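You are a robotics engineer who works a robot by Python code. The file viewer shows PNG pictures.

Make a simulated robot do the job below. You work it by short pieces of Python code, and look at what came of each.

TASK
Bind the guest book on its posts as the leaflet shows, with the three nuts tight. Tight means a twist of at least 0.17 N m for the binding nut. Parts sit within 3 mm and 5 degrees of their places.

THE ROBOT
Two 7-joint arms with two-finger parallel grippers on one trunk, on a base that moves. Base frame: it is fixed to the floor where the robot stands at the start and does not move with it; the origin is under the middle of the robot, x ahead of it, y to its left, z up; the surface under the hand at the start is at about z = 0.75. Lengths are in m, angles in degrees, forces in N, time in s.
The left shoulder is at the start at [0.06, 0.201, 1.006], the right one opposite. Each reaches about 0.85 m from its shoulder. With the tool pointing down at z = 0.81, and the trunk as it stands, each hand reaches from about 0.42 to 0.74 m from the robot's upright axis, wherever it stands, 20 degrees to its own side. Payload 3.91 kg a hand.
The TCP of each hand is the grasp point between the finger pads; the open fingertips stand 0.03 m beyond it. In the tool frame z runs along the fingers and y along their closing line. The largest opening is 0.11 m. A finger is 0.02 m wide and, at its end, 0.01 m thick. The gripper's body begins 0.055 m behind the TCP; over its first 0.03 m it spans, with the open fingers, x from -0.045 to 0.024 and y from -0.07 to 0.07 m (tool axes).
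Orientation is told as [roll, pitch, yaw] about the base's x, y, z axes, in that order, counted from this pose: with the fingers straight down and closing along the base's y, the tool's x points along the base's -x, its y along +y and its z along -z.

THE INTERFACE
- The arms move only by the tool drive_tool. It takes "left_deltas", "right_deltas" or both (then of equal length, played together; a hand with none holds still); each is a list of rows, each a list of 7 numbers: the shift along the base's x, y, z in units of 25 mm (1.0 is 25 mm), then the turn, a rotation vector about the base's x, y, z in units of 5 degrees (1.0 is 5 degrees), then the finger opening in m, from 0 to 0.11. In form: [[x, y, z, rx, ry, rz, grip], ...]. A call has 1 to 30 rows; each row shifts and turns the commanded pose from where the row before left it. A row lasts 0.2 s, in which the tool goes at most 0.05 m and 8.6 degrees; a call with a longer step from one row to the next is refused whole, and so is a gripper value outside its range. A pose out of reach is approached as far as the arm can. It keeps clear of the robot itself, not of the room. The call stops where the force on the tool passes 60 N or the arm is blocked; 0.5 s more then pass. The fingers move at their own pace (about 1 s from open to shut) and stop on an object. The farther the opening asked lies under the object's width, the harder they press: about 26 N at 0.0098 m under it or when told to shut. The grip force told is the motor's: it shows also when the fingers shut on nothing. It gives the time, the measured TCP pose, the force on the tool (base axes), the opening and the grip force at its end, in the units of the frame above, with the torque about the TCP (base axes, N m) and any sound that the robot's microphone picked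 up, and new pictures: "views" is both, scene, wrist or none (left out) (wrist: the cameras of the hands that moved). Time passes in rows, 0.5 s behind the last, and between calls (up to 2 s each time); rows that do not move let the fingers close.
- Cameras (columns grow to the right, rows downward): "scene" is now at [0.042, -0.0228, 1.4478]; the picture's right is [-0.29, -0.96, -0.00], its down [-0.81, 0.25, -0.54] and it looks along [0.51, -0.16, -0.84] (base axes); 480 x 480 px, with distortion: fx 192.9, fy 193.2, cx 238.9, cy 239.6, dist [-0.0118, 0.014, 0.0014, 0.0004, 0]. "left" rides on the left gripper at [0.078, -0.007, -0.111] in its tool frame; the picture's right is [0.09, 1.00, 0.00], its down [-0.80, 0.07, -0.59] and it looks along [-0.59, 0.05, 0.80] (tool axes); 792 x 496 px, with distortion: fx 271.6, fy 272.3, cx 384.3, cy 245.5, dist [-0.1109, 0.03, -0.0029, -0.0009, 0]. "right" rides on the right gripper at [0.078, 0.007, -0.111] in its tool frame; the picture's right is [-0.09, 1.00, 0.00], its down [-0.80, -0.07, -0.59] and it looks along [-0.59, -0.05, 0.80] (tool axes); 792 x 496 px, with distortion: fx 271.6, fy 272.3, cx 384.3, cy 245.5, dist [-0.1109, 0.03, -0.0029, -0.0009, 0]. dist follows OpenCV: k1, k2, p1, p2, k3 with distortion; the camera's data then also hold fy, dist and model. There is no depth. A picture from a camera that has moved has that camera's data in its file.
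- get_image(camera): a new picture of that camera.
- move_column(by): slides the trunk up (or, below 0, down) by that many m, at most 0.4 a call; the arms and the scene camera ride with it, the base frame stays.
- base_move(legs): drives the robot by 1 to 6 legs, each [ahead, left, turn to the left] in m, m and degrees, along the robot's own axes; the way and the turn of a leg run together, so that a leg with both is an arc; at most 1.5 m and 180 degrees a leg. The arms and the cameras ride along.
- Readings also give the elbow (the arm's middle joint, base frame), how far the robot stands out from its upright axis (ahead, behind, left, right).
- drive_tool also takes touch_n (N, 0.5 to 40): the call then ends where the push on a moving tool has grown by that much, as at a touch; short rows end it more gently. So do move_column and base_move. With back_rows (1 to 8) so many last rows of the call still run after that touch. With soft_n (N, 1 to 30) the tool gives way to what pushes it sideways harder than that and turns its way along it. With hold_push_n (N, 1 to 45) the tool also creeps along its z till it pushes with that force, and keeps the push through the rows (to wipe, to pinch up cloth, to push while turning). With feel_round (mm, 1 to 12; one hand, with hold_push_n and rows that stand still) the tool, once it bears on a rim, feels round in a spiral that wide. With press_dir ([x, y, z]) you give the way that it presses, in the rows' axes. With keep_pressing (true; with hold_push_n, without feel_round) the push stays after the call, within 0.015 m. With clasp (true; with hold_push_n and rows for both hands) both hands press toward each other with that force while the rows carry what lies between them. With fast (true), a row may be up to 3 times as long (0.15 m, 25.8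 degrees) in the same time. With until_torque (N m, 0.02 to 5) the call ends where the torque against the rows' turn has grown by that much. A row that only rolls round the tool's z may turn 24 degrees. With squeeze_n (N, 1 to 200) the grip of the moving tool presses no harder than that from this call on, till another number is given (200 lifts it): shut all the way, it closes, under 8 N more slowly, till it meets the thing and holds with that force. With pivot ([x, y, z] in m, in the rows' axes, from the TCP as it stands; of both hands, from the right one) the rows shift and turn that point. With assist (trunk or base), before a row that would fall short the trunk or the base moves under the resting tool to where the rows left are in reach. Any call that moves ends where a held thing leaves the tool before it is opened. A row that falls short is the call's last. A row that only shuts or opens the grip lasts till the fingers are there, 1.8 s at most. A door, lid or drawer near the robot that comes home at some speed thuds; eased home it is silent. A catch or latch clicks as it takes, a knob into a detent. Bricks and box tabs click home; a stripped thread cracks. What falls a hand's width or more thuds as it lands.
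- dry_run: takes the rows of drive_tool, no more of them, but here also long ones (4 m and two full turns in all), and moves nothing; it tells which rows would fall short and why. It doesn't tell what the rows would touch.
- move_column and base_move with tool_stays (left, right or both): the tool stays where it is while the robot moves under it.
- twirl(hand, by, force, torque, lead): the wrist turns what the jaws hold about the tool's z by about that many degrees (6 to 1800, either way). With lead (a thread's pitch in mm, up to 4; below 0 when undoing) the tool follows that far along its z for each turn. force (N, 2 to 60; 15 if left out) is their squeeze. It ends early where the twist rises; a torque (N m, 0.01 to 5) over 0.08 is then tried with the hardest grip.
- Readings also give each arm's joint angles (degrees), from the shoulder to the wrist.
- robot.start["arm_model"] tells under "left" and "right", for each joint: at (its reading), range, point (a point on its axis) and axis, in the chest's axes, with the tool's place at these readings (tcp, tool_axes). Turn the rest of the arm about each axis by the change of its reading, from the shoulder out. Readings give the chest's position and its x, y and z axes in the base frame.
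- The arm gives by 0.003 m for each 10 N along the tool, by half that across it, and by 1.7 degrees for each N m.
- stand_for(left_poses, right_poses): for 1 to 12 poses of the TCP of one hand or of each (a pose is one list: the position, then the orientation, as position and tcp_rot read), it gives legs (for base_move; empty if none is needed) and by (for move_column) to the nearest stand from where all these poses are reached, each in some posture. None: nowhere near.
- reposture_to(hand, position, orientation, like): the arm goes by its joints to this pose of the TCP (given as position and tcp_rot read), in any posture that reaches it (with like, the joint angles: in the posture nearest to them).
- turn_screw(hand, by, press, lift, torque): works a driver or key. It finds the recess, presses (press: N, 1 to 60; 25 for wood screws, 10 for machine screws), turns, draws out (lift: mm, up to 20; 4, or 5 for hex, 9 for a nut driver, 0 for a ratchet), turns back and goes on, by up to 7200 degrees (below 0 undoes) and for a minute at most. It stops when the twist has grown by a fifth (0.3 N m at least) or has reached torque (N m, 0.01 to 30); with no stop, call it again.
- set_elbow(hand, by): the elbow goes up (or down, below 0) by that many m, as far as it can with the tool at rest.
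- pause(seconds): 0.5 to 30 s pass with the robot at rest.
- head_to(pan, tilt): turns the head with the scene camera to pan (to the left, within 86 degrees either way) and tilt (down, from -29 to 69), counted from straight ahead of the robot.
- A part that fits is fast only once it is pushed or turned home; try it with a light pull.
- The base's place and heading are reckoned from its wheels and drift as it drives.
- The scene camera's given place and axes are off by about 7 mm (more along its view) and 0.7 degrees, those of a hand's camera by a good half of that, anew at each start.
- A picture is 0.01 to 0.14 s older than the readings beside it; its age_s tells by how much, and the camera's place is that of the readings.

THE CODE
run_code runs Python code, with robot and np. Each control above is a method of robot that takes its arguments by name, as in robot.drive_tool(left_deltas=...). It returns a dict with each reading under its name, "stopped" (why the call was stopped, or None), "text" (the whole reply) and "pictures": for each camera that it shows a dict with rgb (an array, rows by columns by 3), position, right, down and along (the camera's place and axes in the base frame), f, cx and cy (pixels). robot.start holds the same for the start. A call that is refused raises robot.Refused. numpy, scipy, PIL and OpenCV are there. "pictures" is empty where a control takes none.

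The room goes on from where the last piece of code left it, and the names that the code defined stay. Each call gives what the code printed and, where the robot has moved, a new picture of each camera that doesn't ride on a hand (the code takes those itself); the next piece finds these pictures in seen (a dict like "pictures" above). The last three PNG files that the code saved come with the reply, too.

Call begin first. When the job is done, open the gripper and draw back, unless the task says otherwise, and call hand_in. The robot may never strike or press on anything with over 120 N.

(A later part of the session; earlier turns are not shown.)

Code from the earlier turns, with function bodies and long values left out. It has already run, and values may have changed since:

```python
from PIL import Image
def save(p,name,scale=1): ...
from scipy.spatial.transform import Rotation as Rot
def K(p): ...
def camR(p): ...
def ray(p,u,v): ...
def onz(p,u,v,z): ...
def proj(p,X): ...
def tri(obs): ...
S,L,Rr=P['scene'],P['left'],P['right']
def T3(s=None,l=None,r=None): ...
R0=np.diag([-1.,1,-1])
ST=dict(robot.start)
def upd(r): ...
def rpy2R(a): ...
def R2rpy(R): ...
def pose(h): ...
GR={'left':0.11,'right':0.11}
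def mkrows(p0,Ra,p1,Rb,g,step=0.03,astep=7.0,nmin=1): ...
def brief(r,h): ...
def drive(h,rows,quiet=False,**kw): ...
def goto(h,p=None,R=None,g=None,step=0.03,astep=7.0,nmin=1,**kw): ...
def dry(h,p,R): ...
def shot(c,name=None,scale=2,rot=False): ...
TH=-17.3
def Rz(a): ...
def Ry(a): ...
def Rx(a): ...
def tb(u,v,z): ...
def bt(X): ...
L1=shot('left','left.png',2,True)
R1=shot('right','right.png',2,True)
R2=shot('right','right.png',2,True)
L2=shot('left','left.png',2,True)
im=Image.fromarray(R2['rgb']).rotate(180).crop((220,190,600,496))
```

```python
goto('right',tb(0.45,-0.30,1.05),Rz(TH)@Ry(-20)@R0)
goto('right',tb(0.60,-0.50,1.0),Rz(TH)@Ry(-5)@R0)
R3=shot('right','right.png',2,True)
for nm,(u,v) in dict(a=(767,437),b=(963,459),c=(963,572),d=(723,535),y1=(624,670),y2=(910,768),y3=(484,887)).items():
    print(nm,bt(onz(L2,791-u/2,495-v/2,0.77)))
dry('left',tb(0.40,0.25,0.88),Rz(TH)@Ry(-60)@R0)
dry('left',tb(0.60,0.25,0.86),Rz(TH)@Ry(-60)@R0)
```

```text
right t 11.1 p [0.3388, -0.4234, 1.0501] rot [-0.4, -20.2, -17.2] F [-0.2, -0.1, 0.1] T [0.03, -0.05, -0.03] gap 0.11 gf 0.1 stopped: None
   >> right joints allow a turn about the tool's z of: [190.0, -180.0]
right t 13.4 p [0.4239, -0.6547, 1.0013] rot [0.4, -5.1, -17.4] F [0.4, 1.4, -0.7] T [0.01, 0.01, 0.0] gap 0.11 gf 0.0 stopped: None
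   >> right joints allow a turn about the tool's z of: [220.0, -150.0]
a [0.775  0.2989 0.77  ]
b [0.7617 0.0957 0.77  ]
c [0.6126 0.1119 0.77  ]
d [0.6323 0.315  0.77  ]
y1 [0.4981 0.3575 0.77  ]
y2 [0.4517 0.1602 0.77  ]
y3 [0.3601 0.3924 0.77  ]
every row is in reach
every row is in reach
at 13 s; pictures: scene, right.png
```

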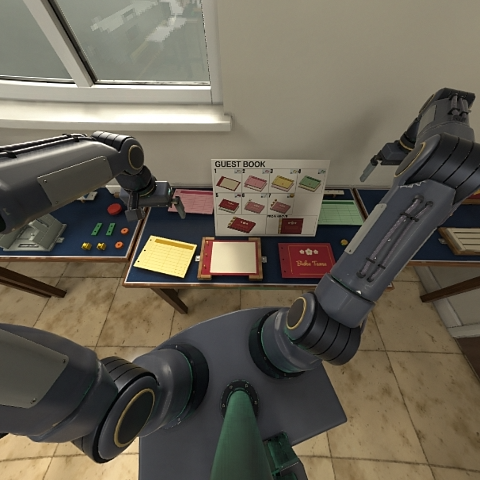

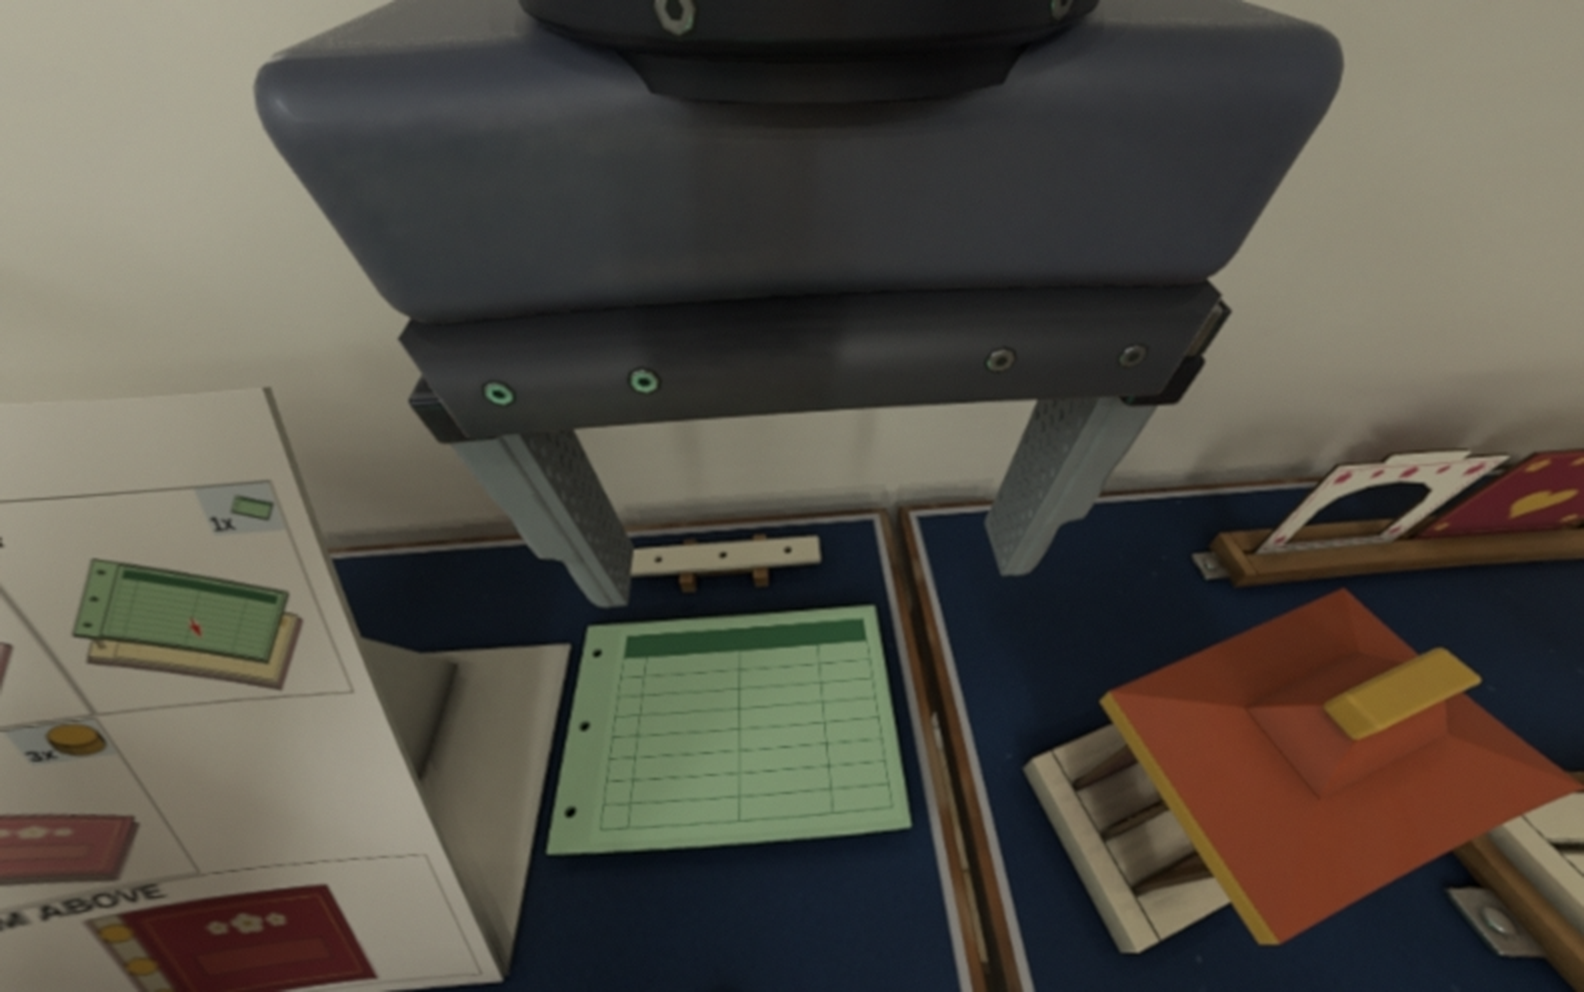

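```python
goto('left',tb(0.40,0.27,0.95),Rz(TH)@Ry(-45)@R0)
goto('left',tb(0.40,0.27,0.86),Rz(TH)@Ry(-62)@R0)
L3=shot('left','left.png',2,True)
print(bt(L3['position']))
for nm,(u,v) in dict(a=(588,624),b=(875,605),c=(910,827),d=(548,852),s1=(820,536),s2=(820,561),h=(658,559),h2=(722,554),h3=(787,549)).items():
    print(nm,bt(onz(R3,791-u/2,495-v/2,0.77)))
```

```text
left t 15.7 p [0.4656, 0.1379, 0.9492] rot [0.7, -44.7, -17.9] F [0.3, -0.6, 1.0] T [0.01, 0.02, 0.02] gap 0.1101 gf 0.1 stopped: None
   >> left joints allow a turn about the tool's z of: [260.0, -260.0]
left t 16.8 p [0.4577, 0.1415, 0.8629] rot [-0.3, -61.9, -17.0] F [-0.4, 0.2, -0.3] T [0.0, -0.02, 0.01] gap 0.1101 gf 0.0 stopped: None
   >> left joints allow a turn about the tool's z of: [260.0, -310.0]
[0.2596 0.2632 0.8463]
a [ 0.7087 -0.3467  0.77  ]
b [ 0.7056 -0.549   0.77  ]
c [ 0.5649 -0.5461  0.77  ]
d [ 0.5675 -0.3467  0.77  ]
s1 [ 0.7702 -0.5165  0.77  ]
s2 [ 0.7468 -0.5142  0.77  ]
h [ 0.7604 -0.3917  0.77  ]
h2 [ 0.7604 -0.4407  0.77  ]
h3 [ 0.7603 -0.4902  0.77  ]
at 17 s; pictures: scene, left.png
```

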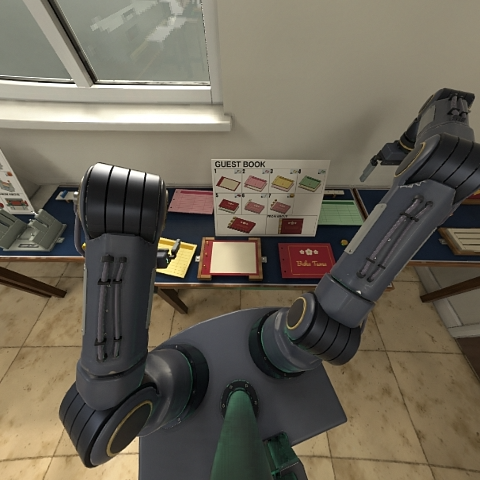

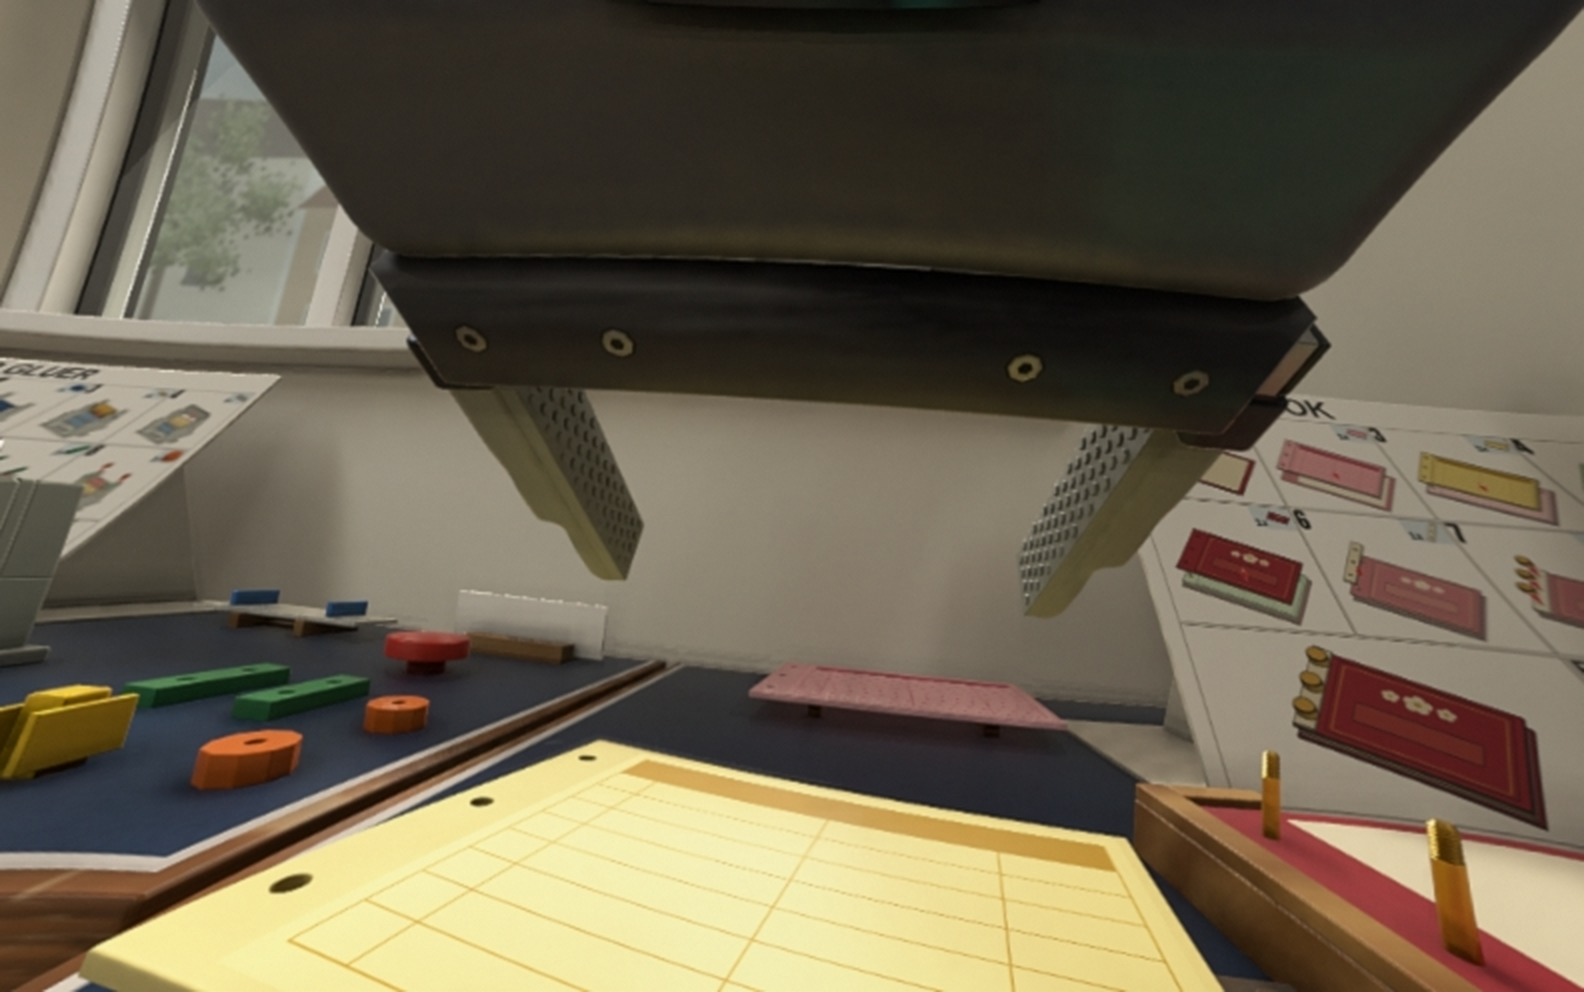

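```python
r=dry('left',tb(0.34,0.29,0.84),Rz(TH)@Ry(-80)@R0)
print(ST['left_joint angles'],ST['left_elbow'])
```

```text
every row is in reach
[-45.6, 58.5, -55.1, 139.3, -21.5, -68.0, 26.5] [0.2614, 0.0684, 1.2448]
at 17 s; pictures: scene
```

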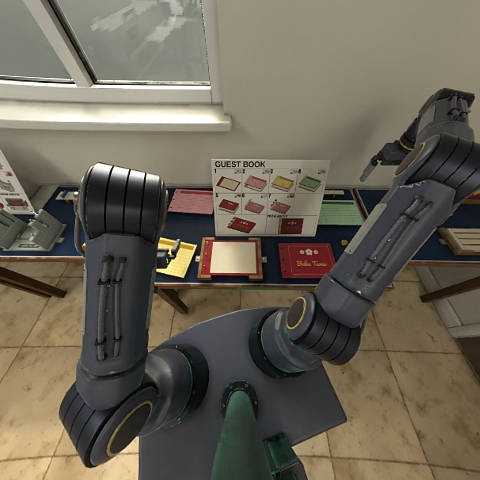

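```python
goto('left',tb(0.34,0.29,0.88),Rz(TH)@Ry(-78)@R0,step=0.02,astep=4)
goto('left',tb(0.34,0.29,0.83),Rz(TH)@Ry(-78)@R0,step=0.01,touch_n=5)
L4=shot('left','left.png',2,True)
print(bt(L4['position']))
im=Image.fromarray(L4['rgb']).rotate(180).crop((200,340,792,496)); im.resize((im.width*3,im.height*3),Image.LANCZOS).save('crop.png')
```

```text
left t 18.3 p [0.4136, 0.1718, 0.8784] rot [0.7, -78.1, -18.2] F [0.4, -0.3, -1.1] T [0.0, -0.05, 0.02] gap 0.1101 gf 0.1 stopped: None
   >> left joints allow a turn about the tool's z of: [250.0, -320.0]
left t 20.6 p [0.4116, 0.1759, 0.8284] rot [-1.3, -78.2, -16.1] F [-0.5, -0.2, -1.1] T [-0.02, 0.01, 0.0] gap 0.1101 gf 0.0 stopped: None
   >> left joints allow a turn about the tool's z of: [200.0, -300.0]
[0.2163 0.2833 0.7748]
at 21 s; pictures: scene, left.png, crop.png
```

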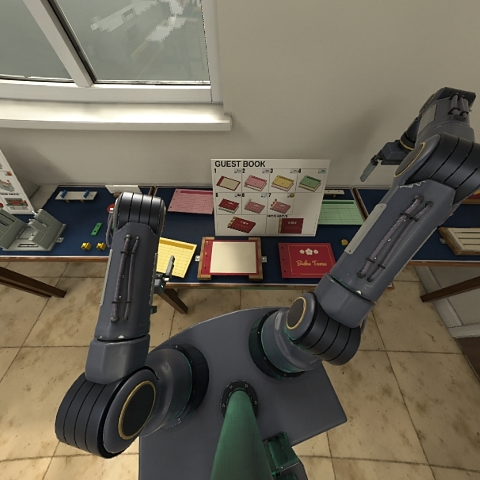

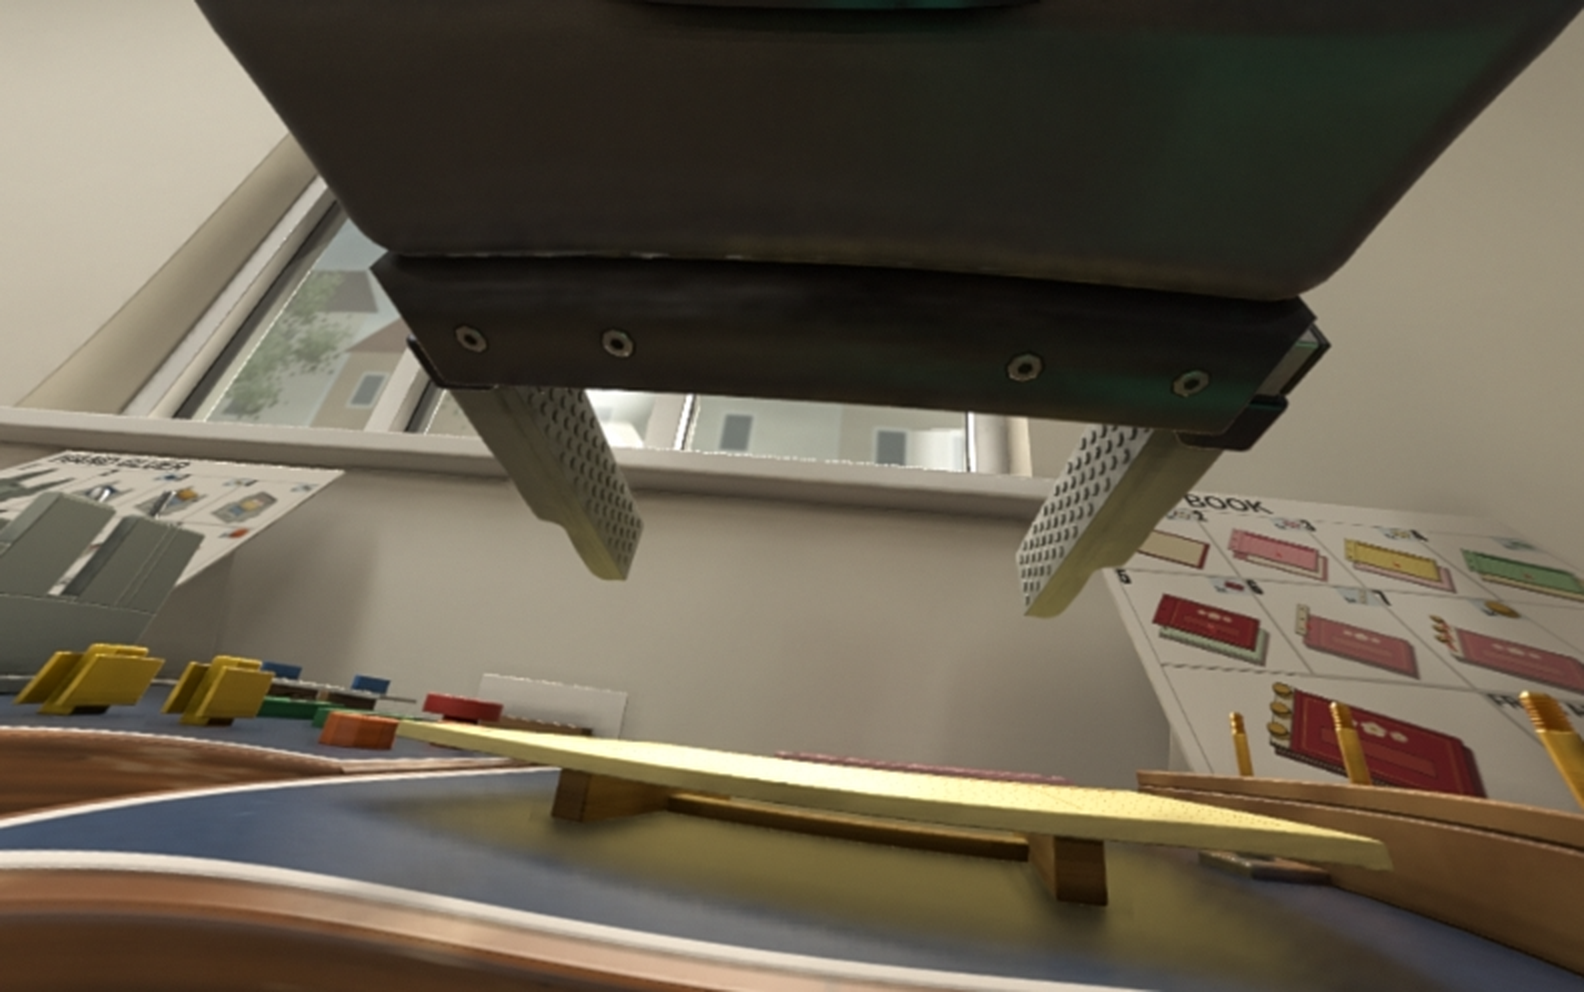

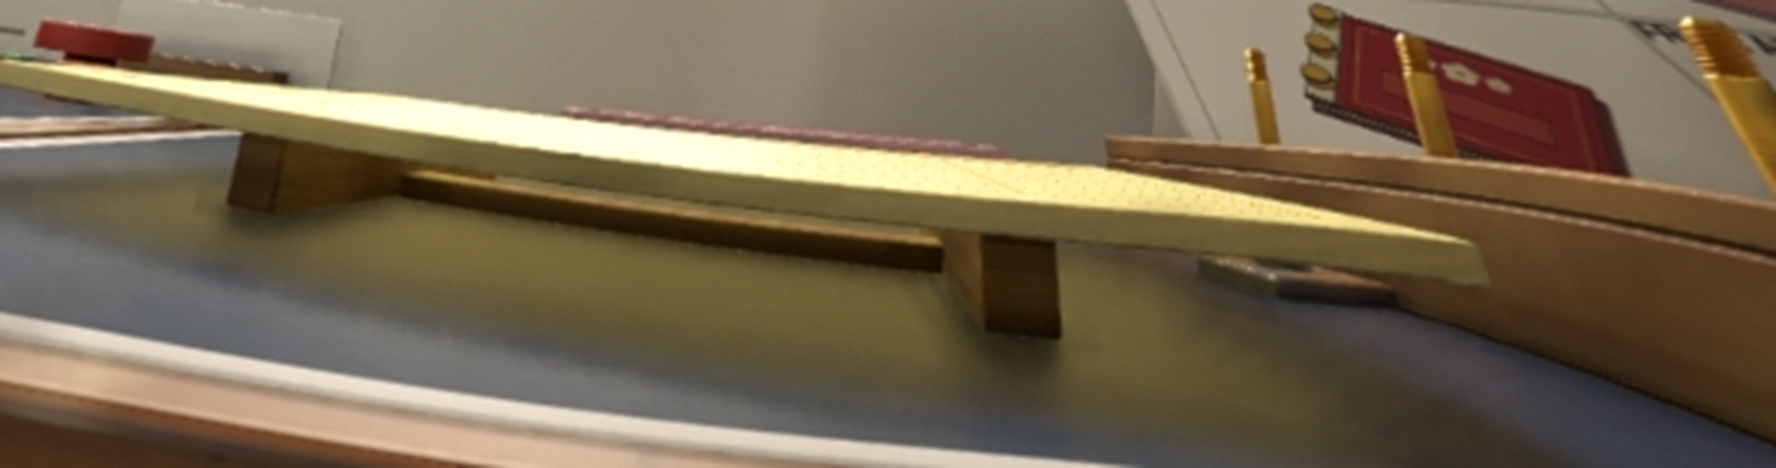

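```python
goto('left',tb(0.34,0.29,0.90),Rz(TH)@Ry(-75)@R0,step=0.02)
goto('left',tb(0.40,0.25,1.0),Rz(TH)@Ry(-10)@R0)
goto('right',tb(0.40,-0.30,1.02),Rz(TH)@Ry(-10)@R0)
r=upd(robot.head_to(pan=-17,tilt=69)); save(r['pictures']['scene'],'a.png',2)
r=upd(robot.head_to(pan=80,tilt=65)); save(r['pictures']['scene'],'b.png',2)
r=upd(robot.head_to(pan=-85,tilt=65)); save(r['pictures']['scene'],'c.png',2)
```

```text
left t 21.9 p [0.4109, 0.1768, 0.9004] rot [-0.8, -75.1, -16.3] F [0.6, -0.6, -0.2] T [0.0, -0.01, -0.03] gap 0.1101 gf 0.0 stopped: None
   >> left joints allow a turn about the tool's z of: [260.0, -320.0]
left t 24.5 p [0.4549, 0.1218, 1.0012] rot [0.1, -9.9, -17.5] F [0.0, -0.5, 0.1] T [-0.04, 0.0, -0.04] gap 0.1101 gf 0.0 stopped: None
   >> left joints allow a turn about the tool's z of: [330.0, -50.0]
right t 26.9 p [0.2945, -0.4036, 1.0183] rot [-0.5, -9.7, -17.1] F [-0.3, -0.4, 0.3] T [0.02, 0.0, -0.02] gap 0.11 gf 0.0 stopped: None
   >> right joints allow a turn about the tool's z of: [240.0, -180.0]
at 33 s; pictures: scene, a.png, b.png, c.png
```

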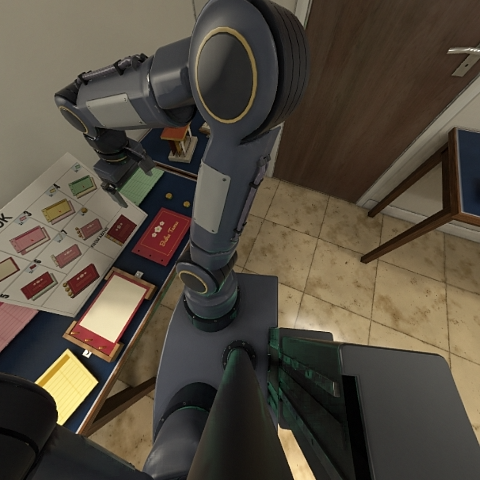

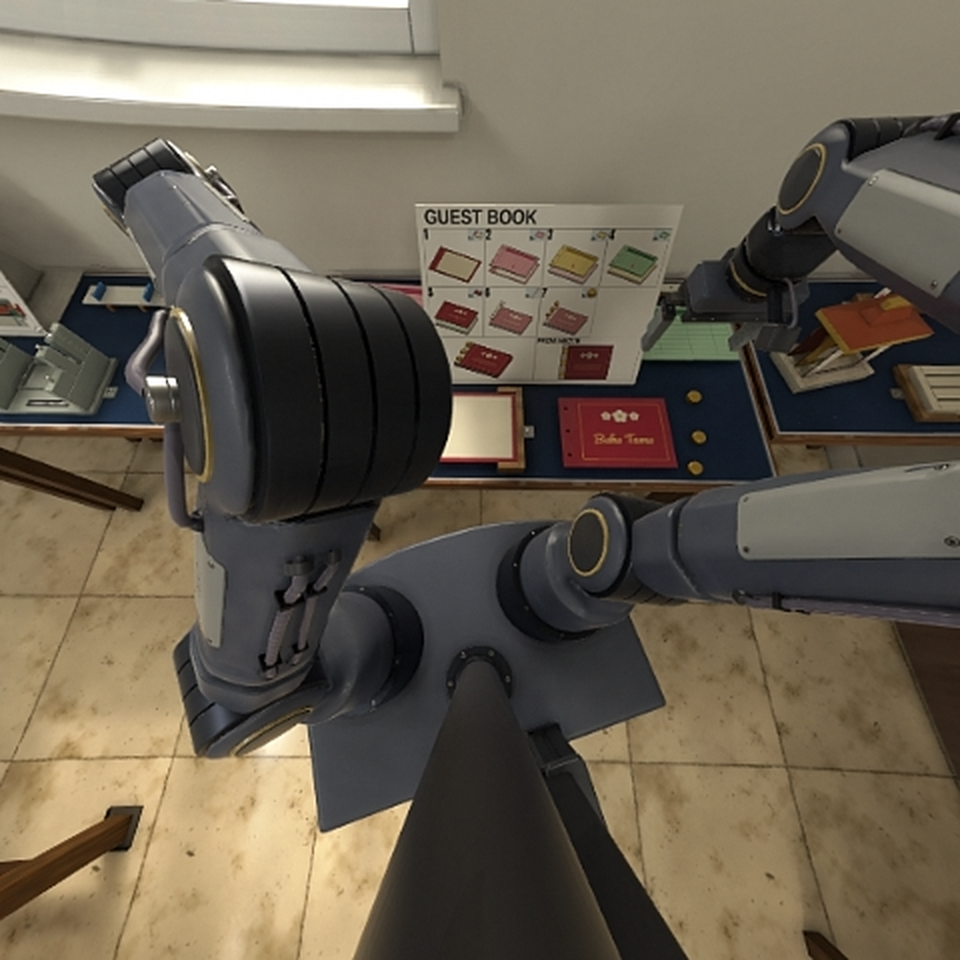

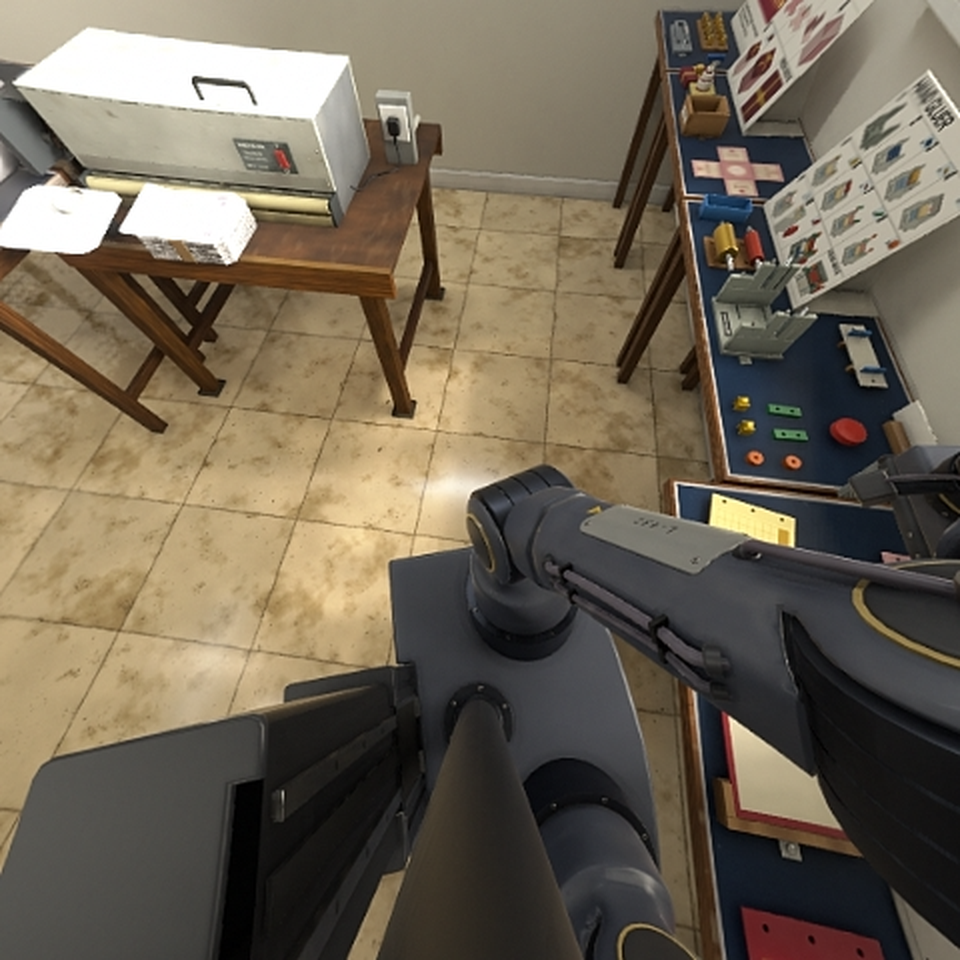

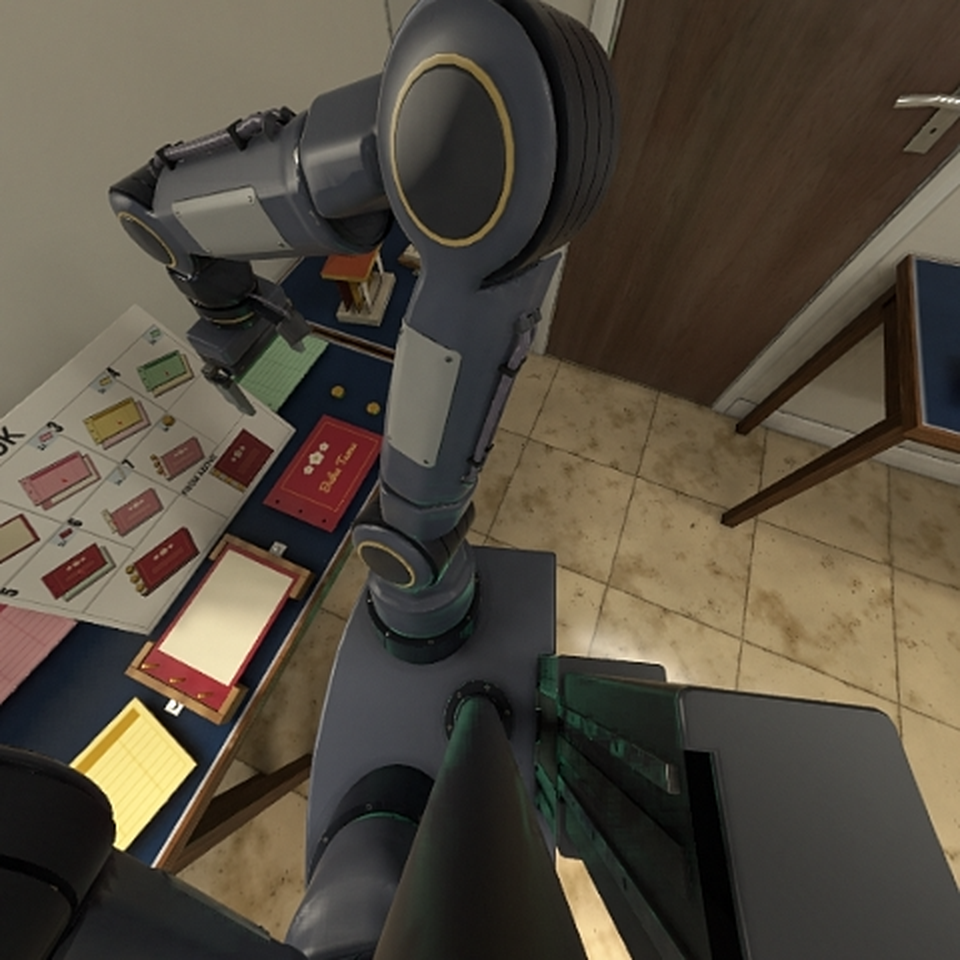

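```python
r=upd(robot.head_to(pan=0,tilt=50))
def Rh(tilt,yaw,side): return Rz(TH+yaw)@Ry(-(90-tilt))@R0@Rz(90*side)
def P6(p,R): return [float(x) for x in list(p)+list(R2rpy(R))]
lp=[P6(tb(0.61,0.21,0.81),Rh(10,-5,1)),P6(tb(0.32,0.025,0.79),Rh(0,0,1)),P6(tb(0.33,0.29,0.77),Rh(0,-13,1))]
rp=[P6(tb(0.555,-0.46,0.81),Rh(10,0,-1)),P6(tb(0.32,0.025,0.79),Rh(0,0,-1)),P6(tb(0.32,-0.28,0.77),Rh(0,0,-1))]
print(lp,rp)
print(robot.stand_for(left_poses=lp,right_poses=rp)['text'])
```

```text
[[0.6448528112530414, 0.019101094708137978, 0.8099999999999999, 80.0, -1.2722218725854067e-14, -112.29999999999998], [0.31295782769283975, -0.07129093971732157, 0.7899999999999999, 90.0, 0.0, -107.3], [0.401309777318481, 0.1787469234101418, 0.7699999999999999, 89.99999999999999, 0.0, -120.3]] [[0.39309980164827096, -0.604233022884458, 0.8099999999999999, -80.0, 0.0, 72.69999999999999], [0.31295782769283975, -0.07129093971732157, 0.7899999999999999, -89.99999999999999, -1.2722218725854067e-14, 72.69999999999999], [0.22225849109911505, -0.3624929835656747, 0.7699999999999999, -89.99999999999999, -1.2722218725854067e-14, 72.69999999999999]]
legs: [[-0.075, 0.075, 0.0]]
by: -0.1
at 35 s; pictures: scene
```

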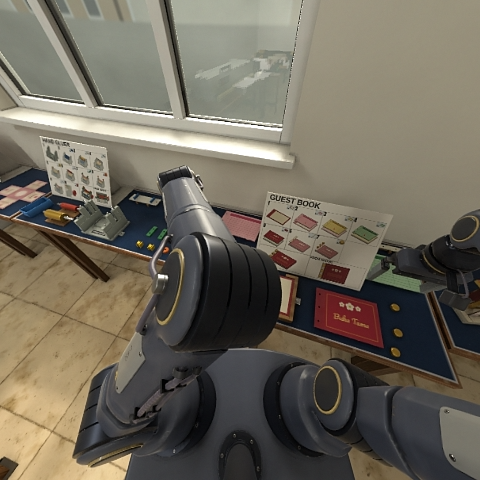

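```python
from scipy.optimize import least_squares
AM=robot.start['arm_model']
def fk(h,q,pts=False):
    m=AM[h];R=np.eye(3);t=np.zeros(3);out=[]
    for i in range(7):
        a=np.array(m['axis'][i]);a=a/np.linalg.norm(a);p=np.array(m['point'][i])
        out.append(R@p+t)
        Ri=Rot.from_rotvec(a*np.radians(q[i]-m['at'][i])).as_matrix()
        t=R@(p-Ri@p)+t;R=R@Ri
    T=R@np.array(m['tcp'])+t;Rt=R@np.array(m['tool_axes']).T
    return (T,Rt,out) if pts else (T,Rt)
def chest(): return np.array(ST['chest position']),np.array(ST['chest axes']).T
for h in('left','right'):
    c,C=chest();T,Rt=fk(h,ST[h+'_joint angles']);print(C@T+c,ST[h+'_position'],ST[h+'_joint angles'])
def ik(h,p,R,c=None,C=None,q0=None,n=12,wq=0.002):
    if c is None:c,C=chest()
    pc=C.T@(np.array(p)-c);Rc=C.T@R
    rg=np.array(AM[h]['range']);mid=rg.mean(1);half=(rg[:,1]-rg[:,0])/2
    res=[];rng=np.random.default_rng(0)
    for k in range(n):
        s=np.clip(q0,rg[:,0]+1,rg[:,1]-1) if (q0 is not None and k==0) else mid+half*rng.uniform(-.6,.6,7)
        def f(q):
            T,Rt=fk(h,q)
            return np.r_[(T-pc)*10,Rot.from_matrix(Rt@Rc.T).as_rotvec()*2,wq*10*((q-mid)/half)**3]
        o=least_squares(f,s,bounds=(rg[:,0],rg[:,1]),max_nfev=80)
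        if np.linalg.norm(o.fun[:6])<0.01:
            T,Rt,pp=fk(h,o.x,True)
            res.append((float((half-abs(o.x-mid)).min()),o.x,C@pp[3]+c))
    res.sort(key=lambda r:-r[0]);return res
c=tb(-0.22,-0.03,1.0065);C=Rz(TH)
for h,ps in(('left',lp),('right',rp)):
    for P_ in ps:
        rs=ik(h,P_[:3],rpy2R(P_[3:]),c,C,n=8)
        print(h,bt(P_[:3]))
        for m,q,e in rs[:4]:print('   ',round(m),q.round(0),bt(e))
```

```text
[0.4545 0.1227 1.0009] [0.4551, 0.1217, 1.0011] [-73.1, 54.6, -89.6, 100.3, -137.0, -68.1, 138.8]
[ 0.2935 -0.4029  1.0185] [0.294, -0.4047, 1.0188] [20.1, -13.6, -5.9, 114.9, -20.4, 61.1, -3.3]
left [0.61 0.21 0.81]
    37 [  5.  81. -14.  48. -22. -31. -80.] [0.171  0.2195 1.0475]
    37 [  5.  81. -14.  48. -22. -31. -80.] [0.171  0.2195 1.0475]
    37 [  5.  81. -14.  48. -22. -31. -80.] [0.171  0.2195 1.0475]
    37 [  5.  81. -14.  48. -22. -31. -80.] [0.171  0.2195 1.0475]
left [0.32  0.025 0.79 ]
    27 [-46.  91. -32. 108.  39. -82. -74.] [ 0.0725 -0.0581  1.0878]
    27 [-47.  91. -32. 108.  39. -82. -74.] [ 0.0703 -0.0607  1.0867]
    27 [-47.  91. -32. 108.  39. -82. -74.] [ 0.0703 -0.0607  1.0867]
    27 [-47.  91. -32. 108.  39. -82. -74.] [ 0.0703 -0.0607  1.0867]
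left [0.33 0.29 0.77]
    48 [  52.   68.   17.  102.  -60.  -67. -108.] [0.029  0.4493 1.0427]
    48 [  52.   68.   17.  102.  -60.  -67. -108.] [0.029  0.4493 1.0427]
    48 [  52.   68.   17.  102.  -60.  -67. -108.] [0.029  0.4493 1.0427]
    48 [  52.   68.   17.  102.  -60.  -67. -108.] [0.029  0.4493 1.0427]
right [ 0.555 -0.46   0.81 ]
    45 [ 25.  73.  -7.  51. -45. -35. -68.] [ 0.1318 -0.3922  1.0549]
    45 [ 25.  73.  -7.  51. -45. -36. -68.] [ 0.1322 -0.3914  1.0551]
    45 [ 25.  73.  -7.  51. -45. -36. -68.] [ 0.1322 -0.3914  1.0551]
    45 [ 25.  73.  -7.  51. -45. -36. -68.] [ 0.1322 -0.3914  1.0551]
right [0.32  0.025 0.79 ]
    26 [-55.  92. -24.  96.  51. -75. -89.] [0.0349 0.0314 1.0916]
    26 [-55.  92. -24.  96.  51. -75. -89.] [0.0349 0.0314 1.0916]
    26 [-55.  92. -24.  96.  51. -75. -89.] [0.0349 0.0314 1.0916]
    24 [ -60.   94.  -30.   96. -125.   70.   95.] [0.0095 0.0513 1.0824]
right [ 0.32 -0.28  0.77]
    29 [  39.   74.   15.  111.  -34.  -86. -124.] [ 0.0911 -0.4546  1.0276]
    29 [  39.   74.   15.  111.  -34.  -86. -124.] [ 0.0911 -0.4546  1.0276]
    29 [  39.   74.   15.  111.  -34.  -86. -124.] [ 0.0911 -0.4546  1.0276]
    29 [  39.   74.   15.  111.  -34.  -86. -124.] [ 0.0911 -0.4546  1.0276]
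at 35 s; pictures: none, as the robot has not moved
```

```python
t=tb(-0.22,-0.03,0)
r=upd(robot.base_move(legs=[[float(t[0]),float(t[1]),0],[0,0,-17.4]]))
print(r['text'])
print(bt(pose('left')[0]),bt(pose('right')[0]))
rs=ik('left',tb(0.25,0.2,1.0),Rz(TH)@R0,n=8)
for m,q,e in rs:print('   ',round(m),q.round(0),bt(e))
```

```text
clock: 37.6
left_position: [0.2569, 0.0054, 1.0009]
left_tcp_rot: [0.1, -9.8, -36.0]
left_ft_force: [-0.8, 1.0, 0.0]
left_torque: [0.01, 0.0, -0.03]
left_finger_gap: 0.1101
left_grip_force: 0.1
left_joint angles: [-73.1, 54.6, -89.6, 100.2, -137.0, -68.2, 138.8]
left_elbow: [-0.0715, 0.0133, 1.2815]
right_position: [-0.0643, -0.4384, 1.0201]
right_tcp_rot: [-0.3, -9.7, -35.7]
right_ft_force: [-0.8, 0.4, -0.9]
right_torque: [-0.01, -0.02, -0.02]
right_finger_gap: 0.11
right_grip_force: 0.0
right_joint angles: [20.1, -13.7, -5.9, 114.9, -20.3, 61.0, -3.4]
right_elbow: [-0.3189, -0.2302, 1.3228]
trunk travel left (down, up): [-0.45, 0.14]
robot x, y, heading: [-0.2144, 0.036, -18.5]
stands out: [0.493, 0.287, 0.291, 0.474]
chest position: [-0.2128, 0.0352, 1.006]
chest axes: [[0.9481, -0.3181, -0.0008], [0.3181, 0.9481, 0.0011], [0.0004, -0.0014, 1.0]]
head pan, tilt: [0.0, 50.0]
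[0.2437 0.0816 1.0009] [ 0.069  -0.4377  1.0201]
    47 [-36.  24. -41.  93.  -5.  68.  -0.] [-0.0385  0.1999  1.324 ]
    47 [-36.  24. -41.  93.  -5.  68.  -0.] [-0.0385  0.1999  1.324 ]
    47 [-36.  24. -41.  93.  -5.  68.  -0.] [-0.0385  0.1999  1.324 ]
    47 [-35.  24. -41.  93.  -5.  68.   0.] [-0.0386  0.2008  1.3239]
    47 [-33.  23. -38.  93.  -6.  68.   1.] [-0.0387  0.2067  1.3234]
    46 [-23.  21. -24.  93. -13.  69.   7.] [-0.0386  0.2335  1.3192]
    44 [ -2.  19.   3.  93. -22.  71.  14.] [-0.0356  0.2734  1.3073]
    4 [125. -47.  95.  93.  30.  74. -29.] [-0.012   0.0543  1.2918]
at 38 s; pictures: scene
```

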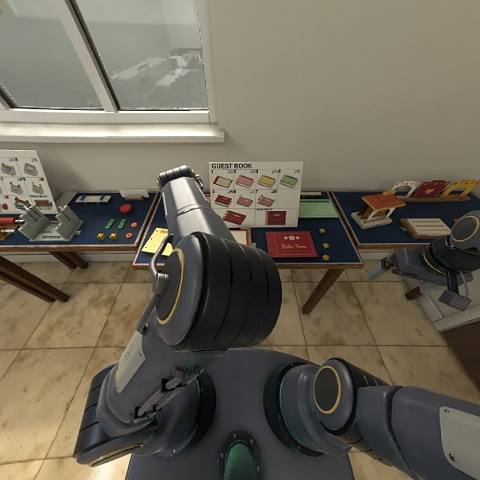

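```python
p=tb(0.25,0.2,1.0)
r=upd(robot.reposture_to(hand='left',position=[float(x) for x in p],orientation=[0,0,TH],like=[-10,20,-10,93,-15,70,10]))
brief(r,'left');print(ST['left_joint angles'])
def shot(c,name=None,scale=2,rot=True):
    r=robot.get_image(camera=c); p=r['pictures'][c]; upd(r)
    p['keys']=list(r.keys())
    if c!='scene': p['tcp']=pose(c); p['q']=ST[c+'_joint angles']
    p['cam']=c
    if name:
        im=Image.fromarray(np.asarray(p['rgb']).astype(np.uint8))
        im=im.resize((int(im.width*scale),int(im.height*scale)),Image.LANCZOS)
        if rot and c!='scene': im=im.rotate(180)
        im.save(name)
    return p
for p in (L1,L2,L3,L4,R1,R2,R3):
    t,R=p['tcp'];print(R.T@(p['position']-t),R.T@p['along'],R.T@p['right'])
for i in range(3):
    p=shot('left');t,R=p['tcp'];print(p['position'],t,R.T@(p['position']-t),R.T@p['along'],R.T@p['right'])
print(p['keys'])
for i in range(3):
    r=upd(robot.pause(seconds=0.5));brief(r,'left')
    p=shot('left');t,R=p['tcp'];print(p['position'],t,R.T@(p['position']-t),R.T@p['along'],R.T@p['right'])
```

```text
left t 42.3 p [0.2986, 0.1162, 1.0001] rot [-0.1, -0.1, -17.2] F [0.3, 0.2, 0.5] T [0.07, -0.01, 0.0] gap 0.1101 gf 0.0 stopped: None
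[-13.9, 19.8, -11.8, 93.0, -17.1, 69.4, 10.4]
[ 0.0784 -0.0065 -0.1107] [-0.5916  0.0525  0.8045] [ 0.0877  0.9961 -0.0005]
[ 0.0771 -0.0069 -0.111 ] [-0.5944  0.0494  0.8026] [0.0867 0.9963 0.0028]
[ 0.0784 -0.0079 -0.1116] [-0.5932  0.0518  0.8035] [0.0874 0.9962 0.0005]
[ 0.0779 -0.0069 -0.1107] [-0.5924  0.0539  0.8039] [ 0.0887  0.9961 -0.0014]
[ 0.0777  0.0078 -0.1104] [-0.5908 -0.0504  0.8052] [-0.0873  0.9962 -0.0018]
[ 0.0773  0.0075 -0.1101] [-0.5945 -0.0527  0.8023] [-0.088   0.9961  0.0003]
[ 0.0763  0.0066 -0.1107] [-0.5915 -0.053   0.8046] [-0.0884  0.996   0.0007]
[0.2225 0.1329 1.1115] [0.2986 0.1162 1.0001] [ 0.0774 -0.0067 -0.1115] [-0.592   0.0533  0.8042] [ 0.0892  0.9961 -0.0003]
[0.2225 0.1329 1.1115] [0.2986 0.1162 1.0001] [ 0.0774 -0.0067 -0.1115] [-0.592   0.0533  0.8042] [ 0.0892  0.9961 -0.0003]
[0.2225 0.1329 1.1115] [0.2986 0.1162 1.0001] [ 0.0774 -0.0067 -0.1115] [-0.592   0.0533  0.8042] [ 0.0892  0.9961 -0.0003]
['stopped', 'text', 'taken', 'pictures']
left t 42.9 p [0.2986, 0.1162, 1.0002] rot [-0.1, -0.1, -17.2] F [-0.7, -0.4, -0.2] T [-0.03, 0.0, -0.01] gap 0.1101 gf 0.1 stopped: None
[0.2225 0.1329 1.1115] [0.2986 0.1162 1.0002] [ 0.0774 -0.0067 -0.1114] [-0.5922  0.0534  0.8041] [ 0.0893  0.996  -0.0003]
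left t 43.4 p [0.2986, 0.1162, 1.0002] rot [-0.1, -0.1, -17.2] F [-0.2, 0.4, -0.1] T [-0.01, -0.02, -0.01] gap 0.1101 gf 0.0 stopped: None
[0.2224 0.133  1.1115] [0.2986 0.1162 1.0002] [ 0.0776 -0.0067 -0.1114] [-0.5922  0.0534  0.804 ] [ 0.0894  0.996  -0.0002]
left t 43.9 p [0.2986, 0.1162, 1.0002] rot [-0.1, -0.1, -17.2] F [0.3, 0.2, -0.3] T [0.03, -0.03, 0.03] gap 0.1101 gf 0.1 stopped: None
[0.2225 0.133  1.1115] [0.2986 0.1162 1.0002] [ 0.0775 -0.0066 -0.1114] [-0.5922  0.0534  0.804 ] [ 0.0894  0.996  -0.0002]
at 44 s; pictures: scene
```

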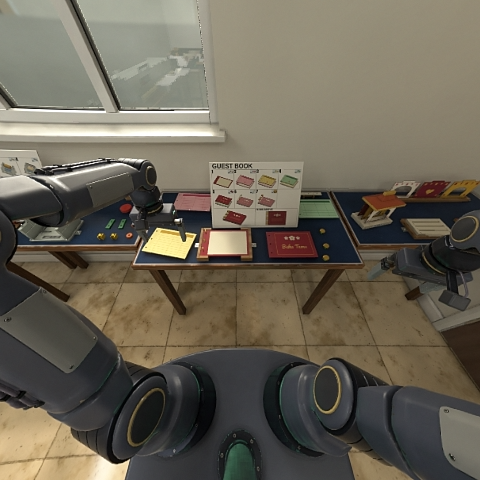

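```python
CAL=[]
def Rd(yaw=0,pitch=0,roll=0): return Rz(TH+yaw)@Ry(pitch)@Rx(roll)@R0
views=[(0.42,0.16,0.90,0,0,0),(0.41,0.11,0.86,0,10,0),(0.40,0.12,0.87,-45,0,0),(0.39,0.10,0.86,-90,0,0),(0.39,0.12,0.87,-90,-25,0),(0.38,0.16,0.88,0,-20,0),(0.39,0.14,0.88,0,0,-25),(0.39,0.15,0.87,55,5,0),(0.39,0.15,0.87,90,0,0)]
for u,v,z,yw,pt,rl in views:
    r=goto('left',tb(u,v,z),Rd(yw,pt,rl),quiet=True)
    upd(robot.pause(seconds=0.5))
    CAL.append(shot('left'))
    print(bt(pose('left')[0]),ST['left_joint angles'])
def sheet(ps,name,cols=3,sc=0.66):
    ims=[Image.fromarray(p['rgb']).crop((0,0,792,330)) for p in ps]
    w,h=int(792*sc),int(330*sc);rows=(len(ims)+cols-1)//cols
    o=Image.new('RGB',(w*cols,h*rows))
    for i,im in enumerate(ims):o.paste(im.resize((w,h),Image.LANCZOS),((i%cols)*w,(i//cols)*h))
    o.save(name)
sheet(CAL,'a.png',2,1)
save(CAL[1],'b.png',2)
```

```text
[0.4172 0.1591 0.8989] [-7.0, 54.4, -7.9, 55.6, -14.3, 71.6, 8.3]
[0.4099 0.1113 0.8601] [-8.9, 65.6, -7.1, 44.0, -12.3, 83.3, 11.1]
[0.4015 0.1196 0.8718] [-6.1, 55.2, 0.3, 61.5, -21.7, 67.3, -28.3]
[0.3892 0.1002 0.8599] [-3.6, 55.4, 8.7, 65.6, -29.9, 65.5, -66.1]
[0.3916 0.1222 0.8693] [14.5, 53.7, 22.3, 66.0, -14.0, 62.9, -83.4]
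[0.3796 0.1562 0.8795] [-17.0, 41.9, -20.6, 88.7, -12.8, 32.5, 11.2]
[0.3901 0.1414 0.8786] [3.9, 50.2, -1.1, 65.8, 6.4, 63.8, -6.8]
[0.3902 0.149  0.8717] [-13.9, 54.8, -23.9, 63.2, 3.8, 67.0, 54.3]
[0.3914 0.1517 0.8699] [-20.2, 56.3, -33.5, 65.6, 8.2, 63.5, 87.4]
at 64 s; pictures: scene, a.png, b.png
```

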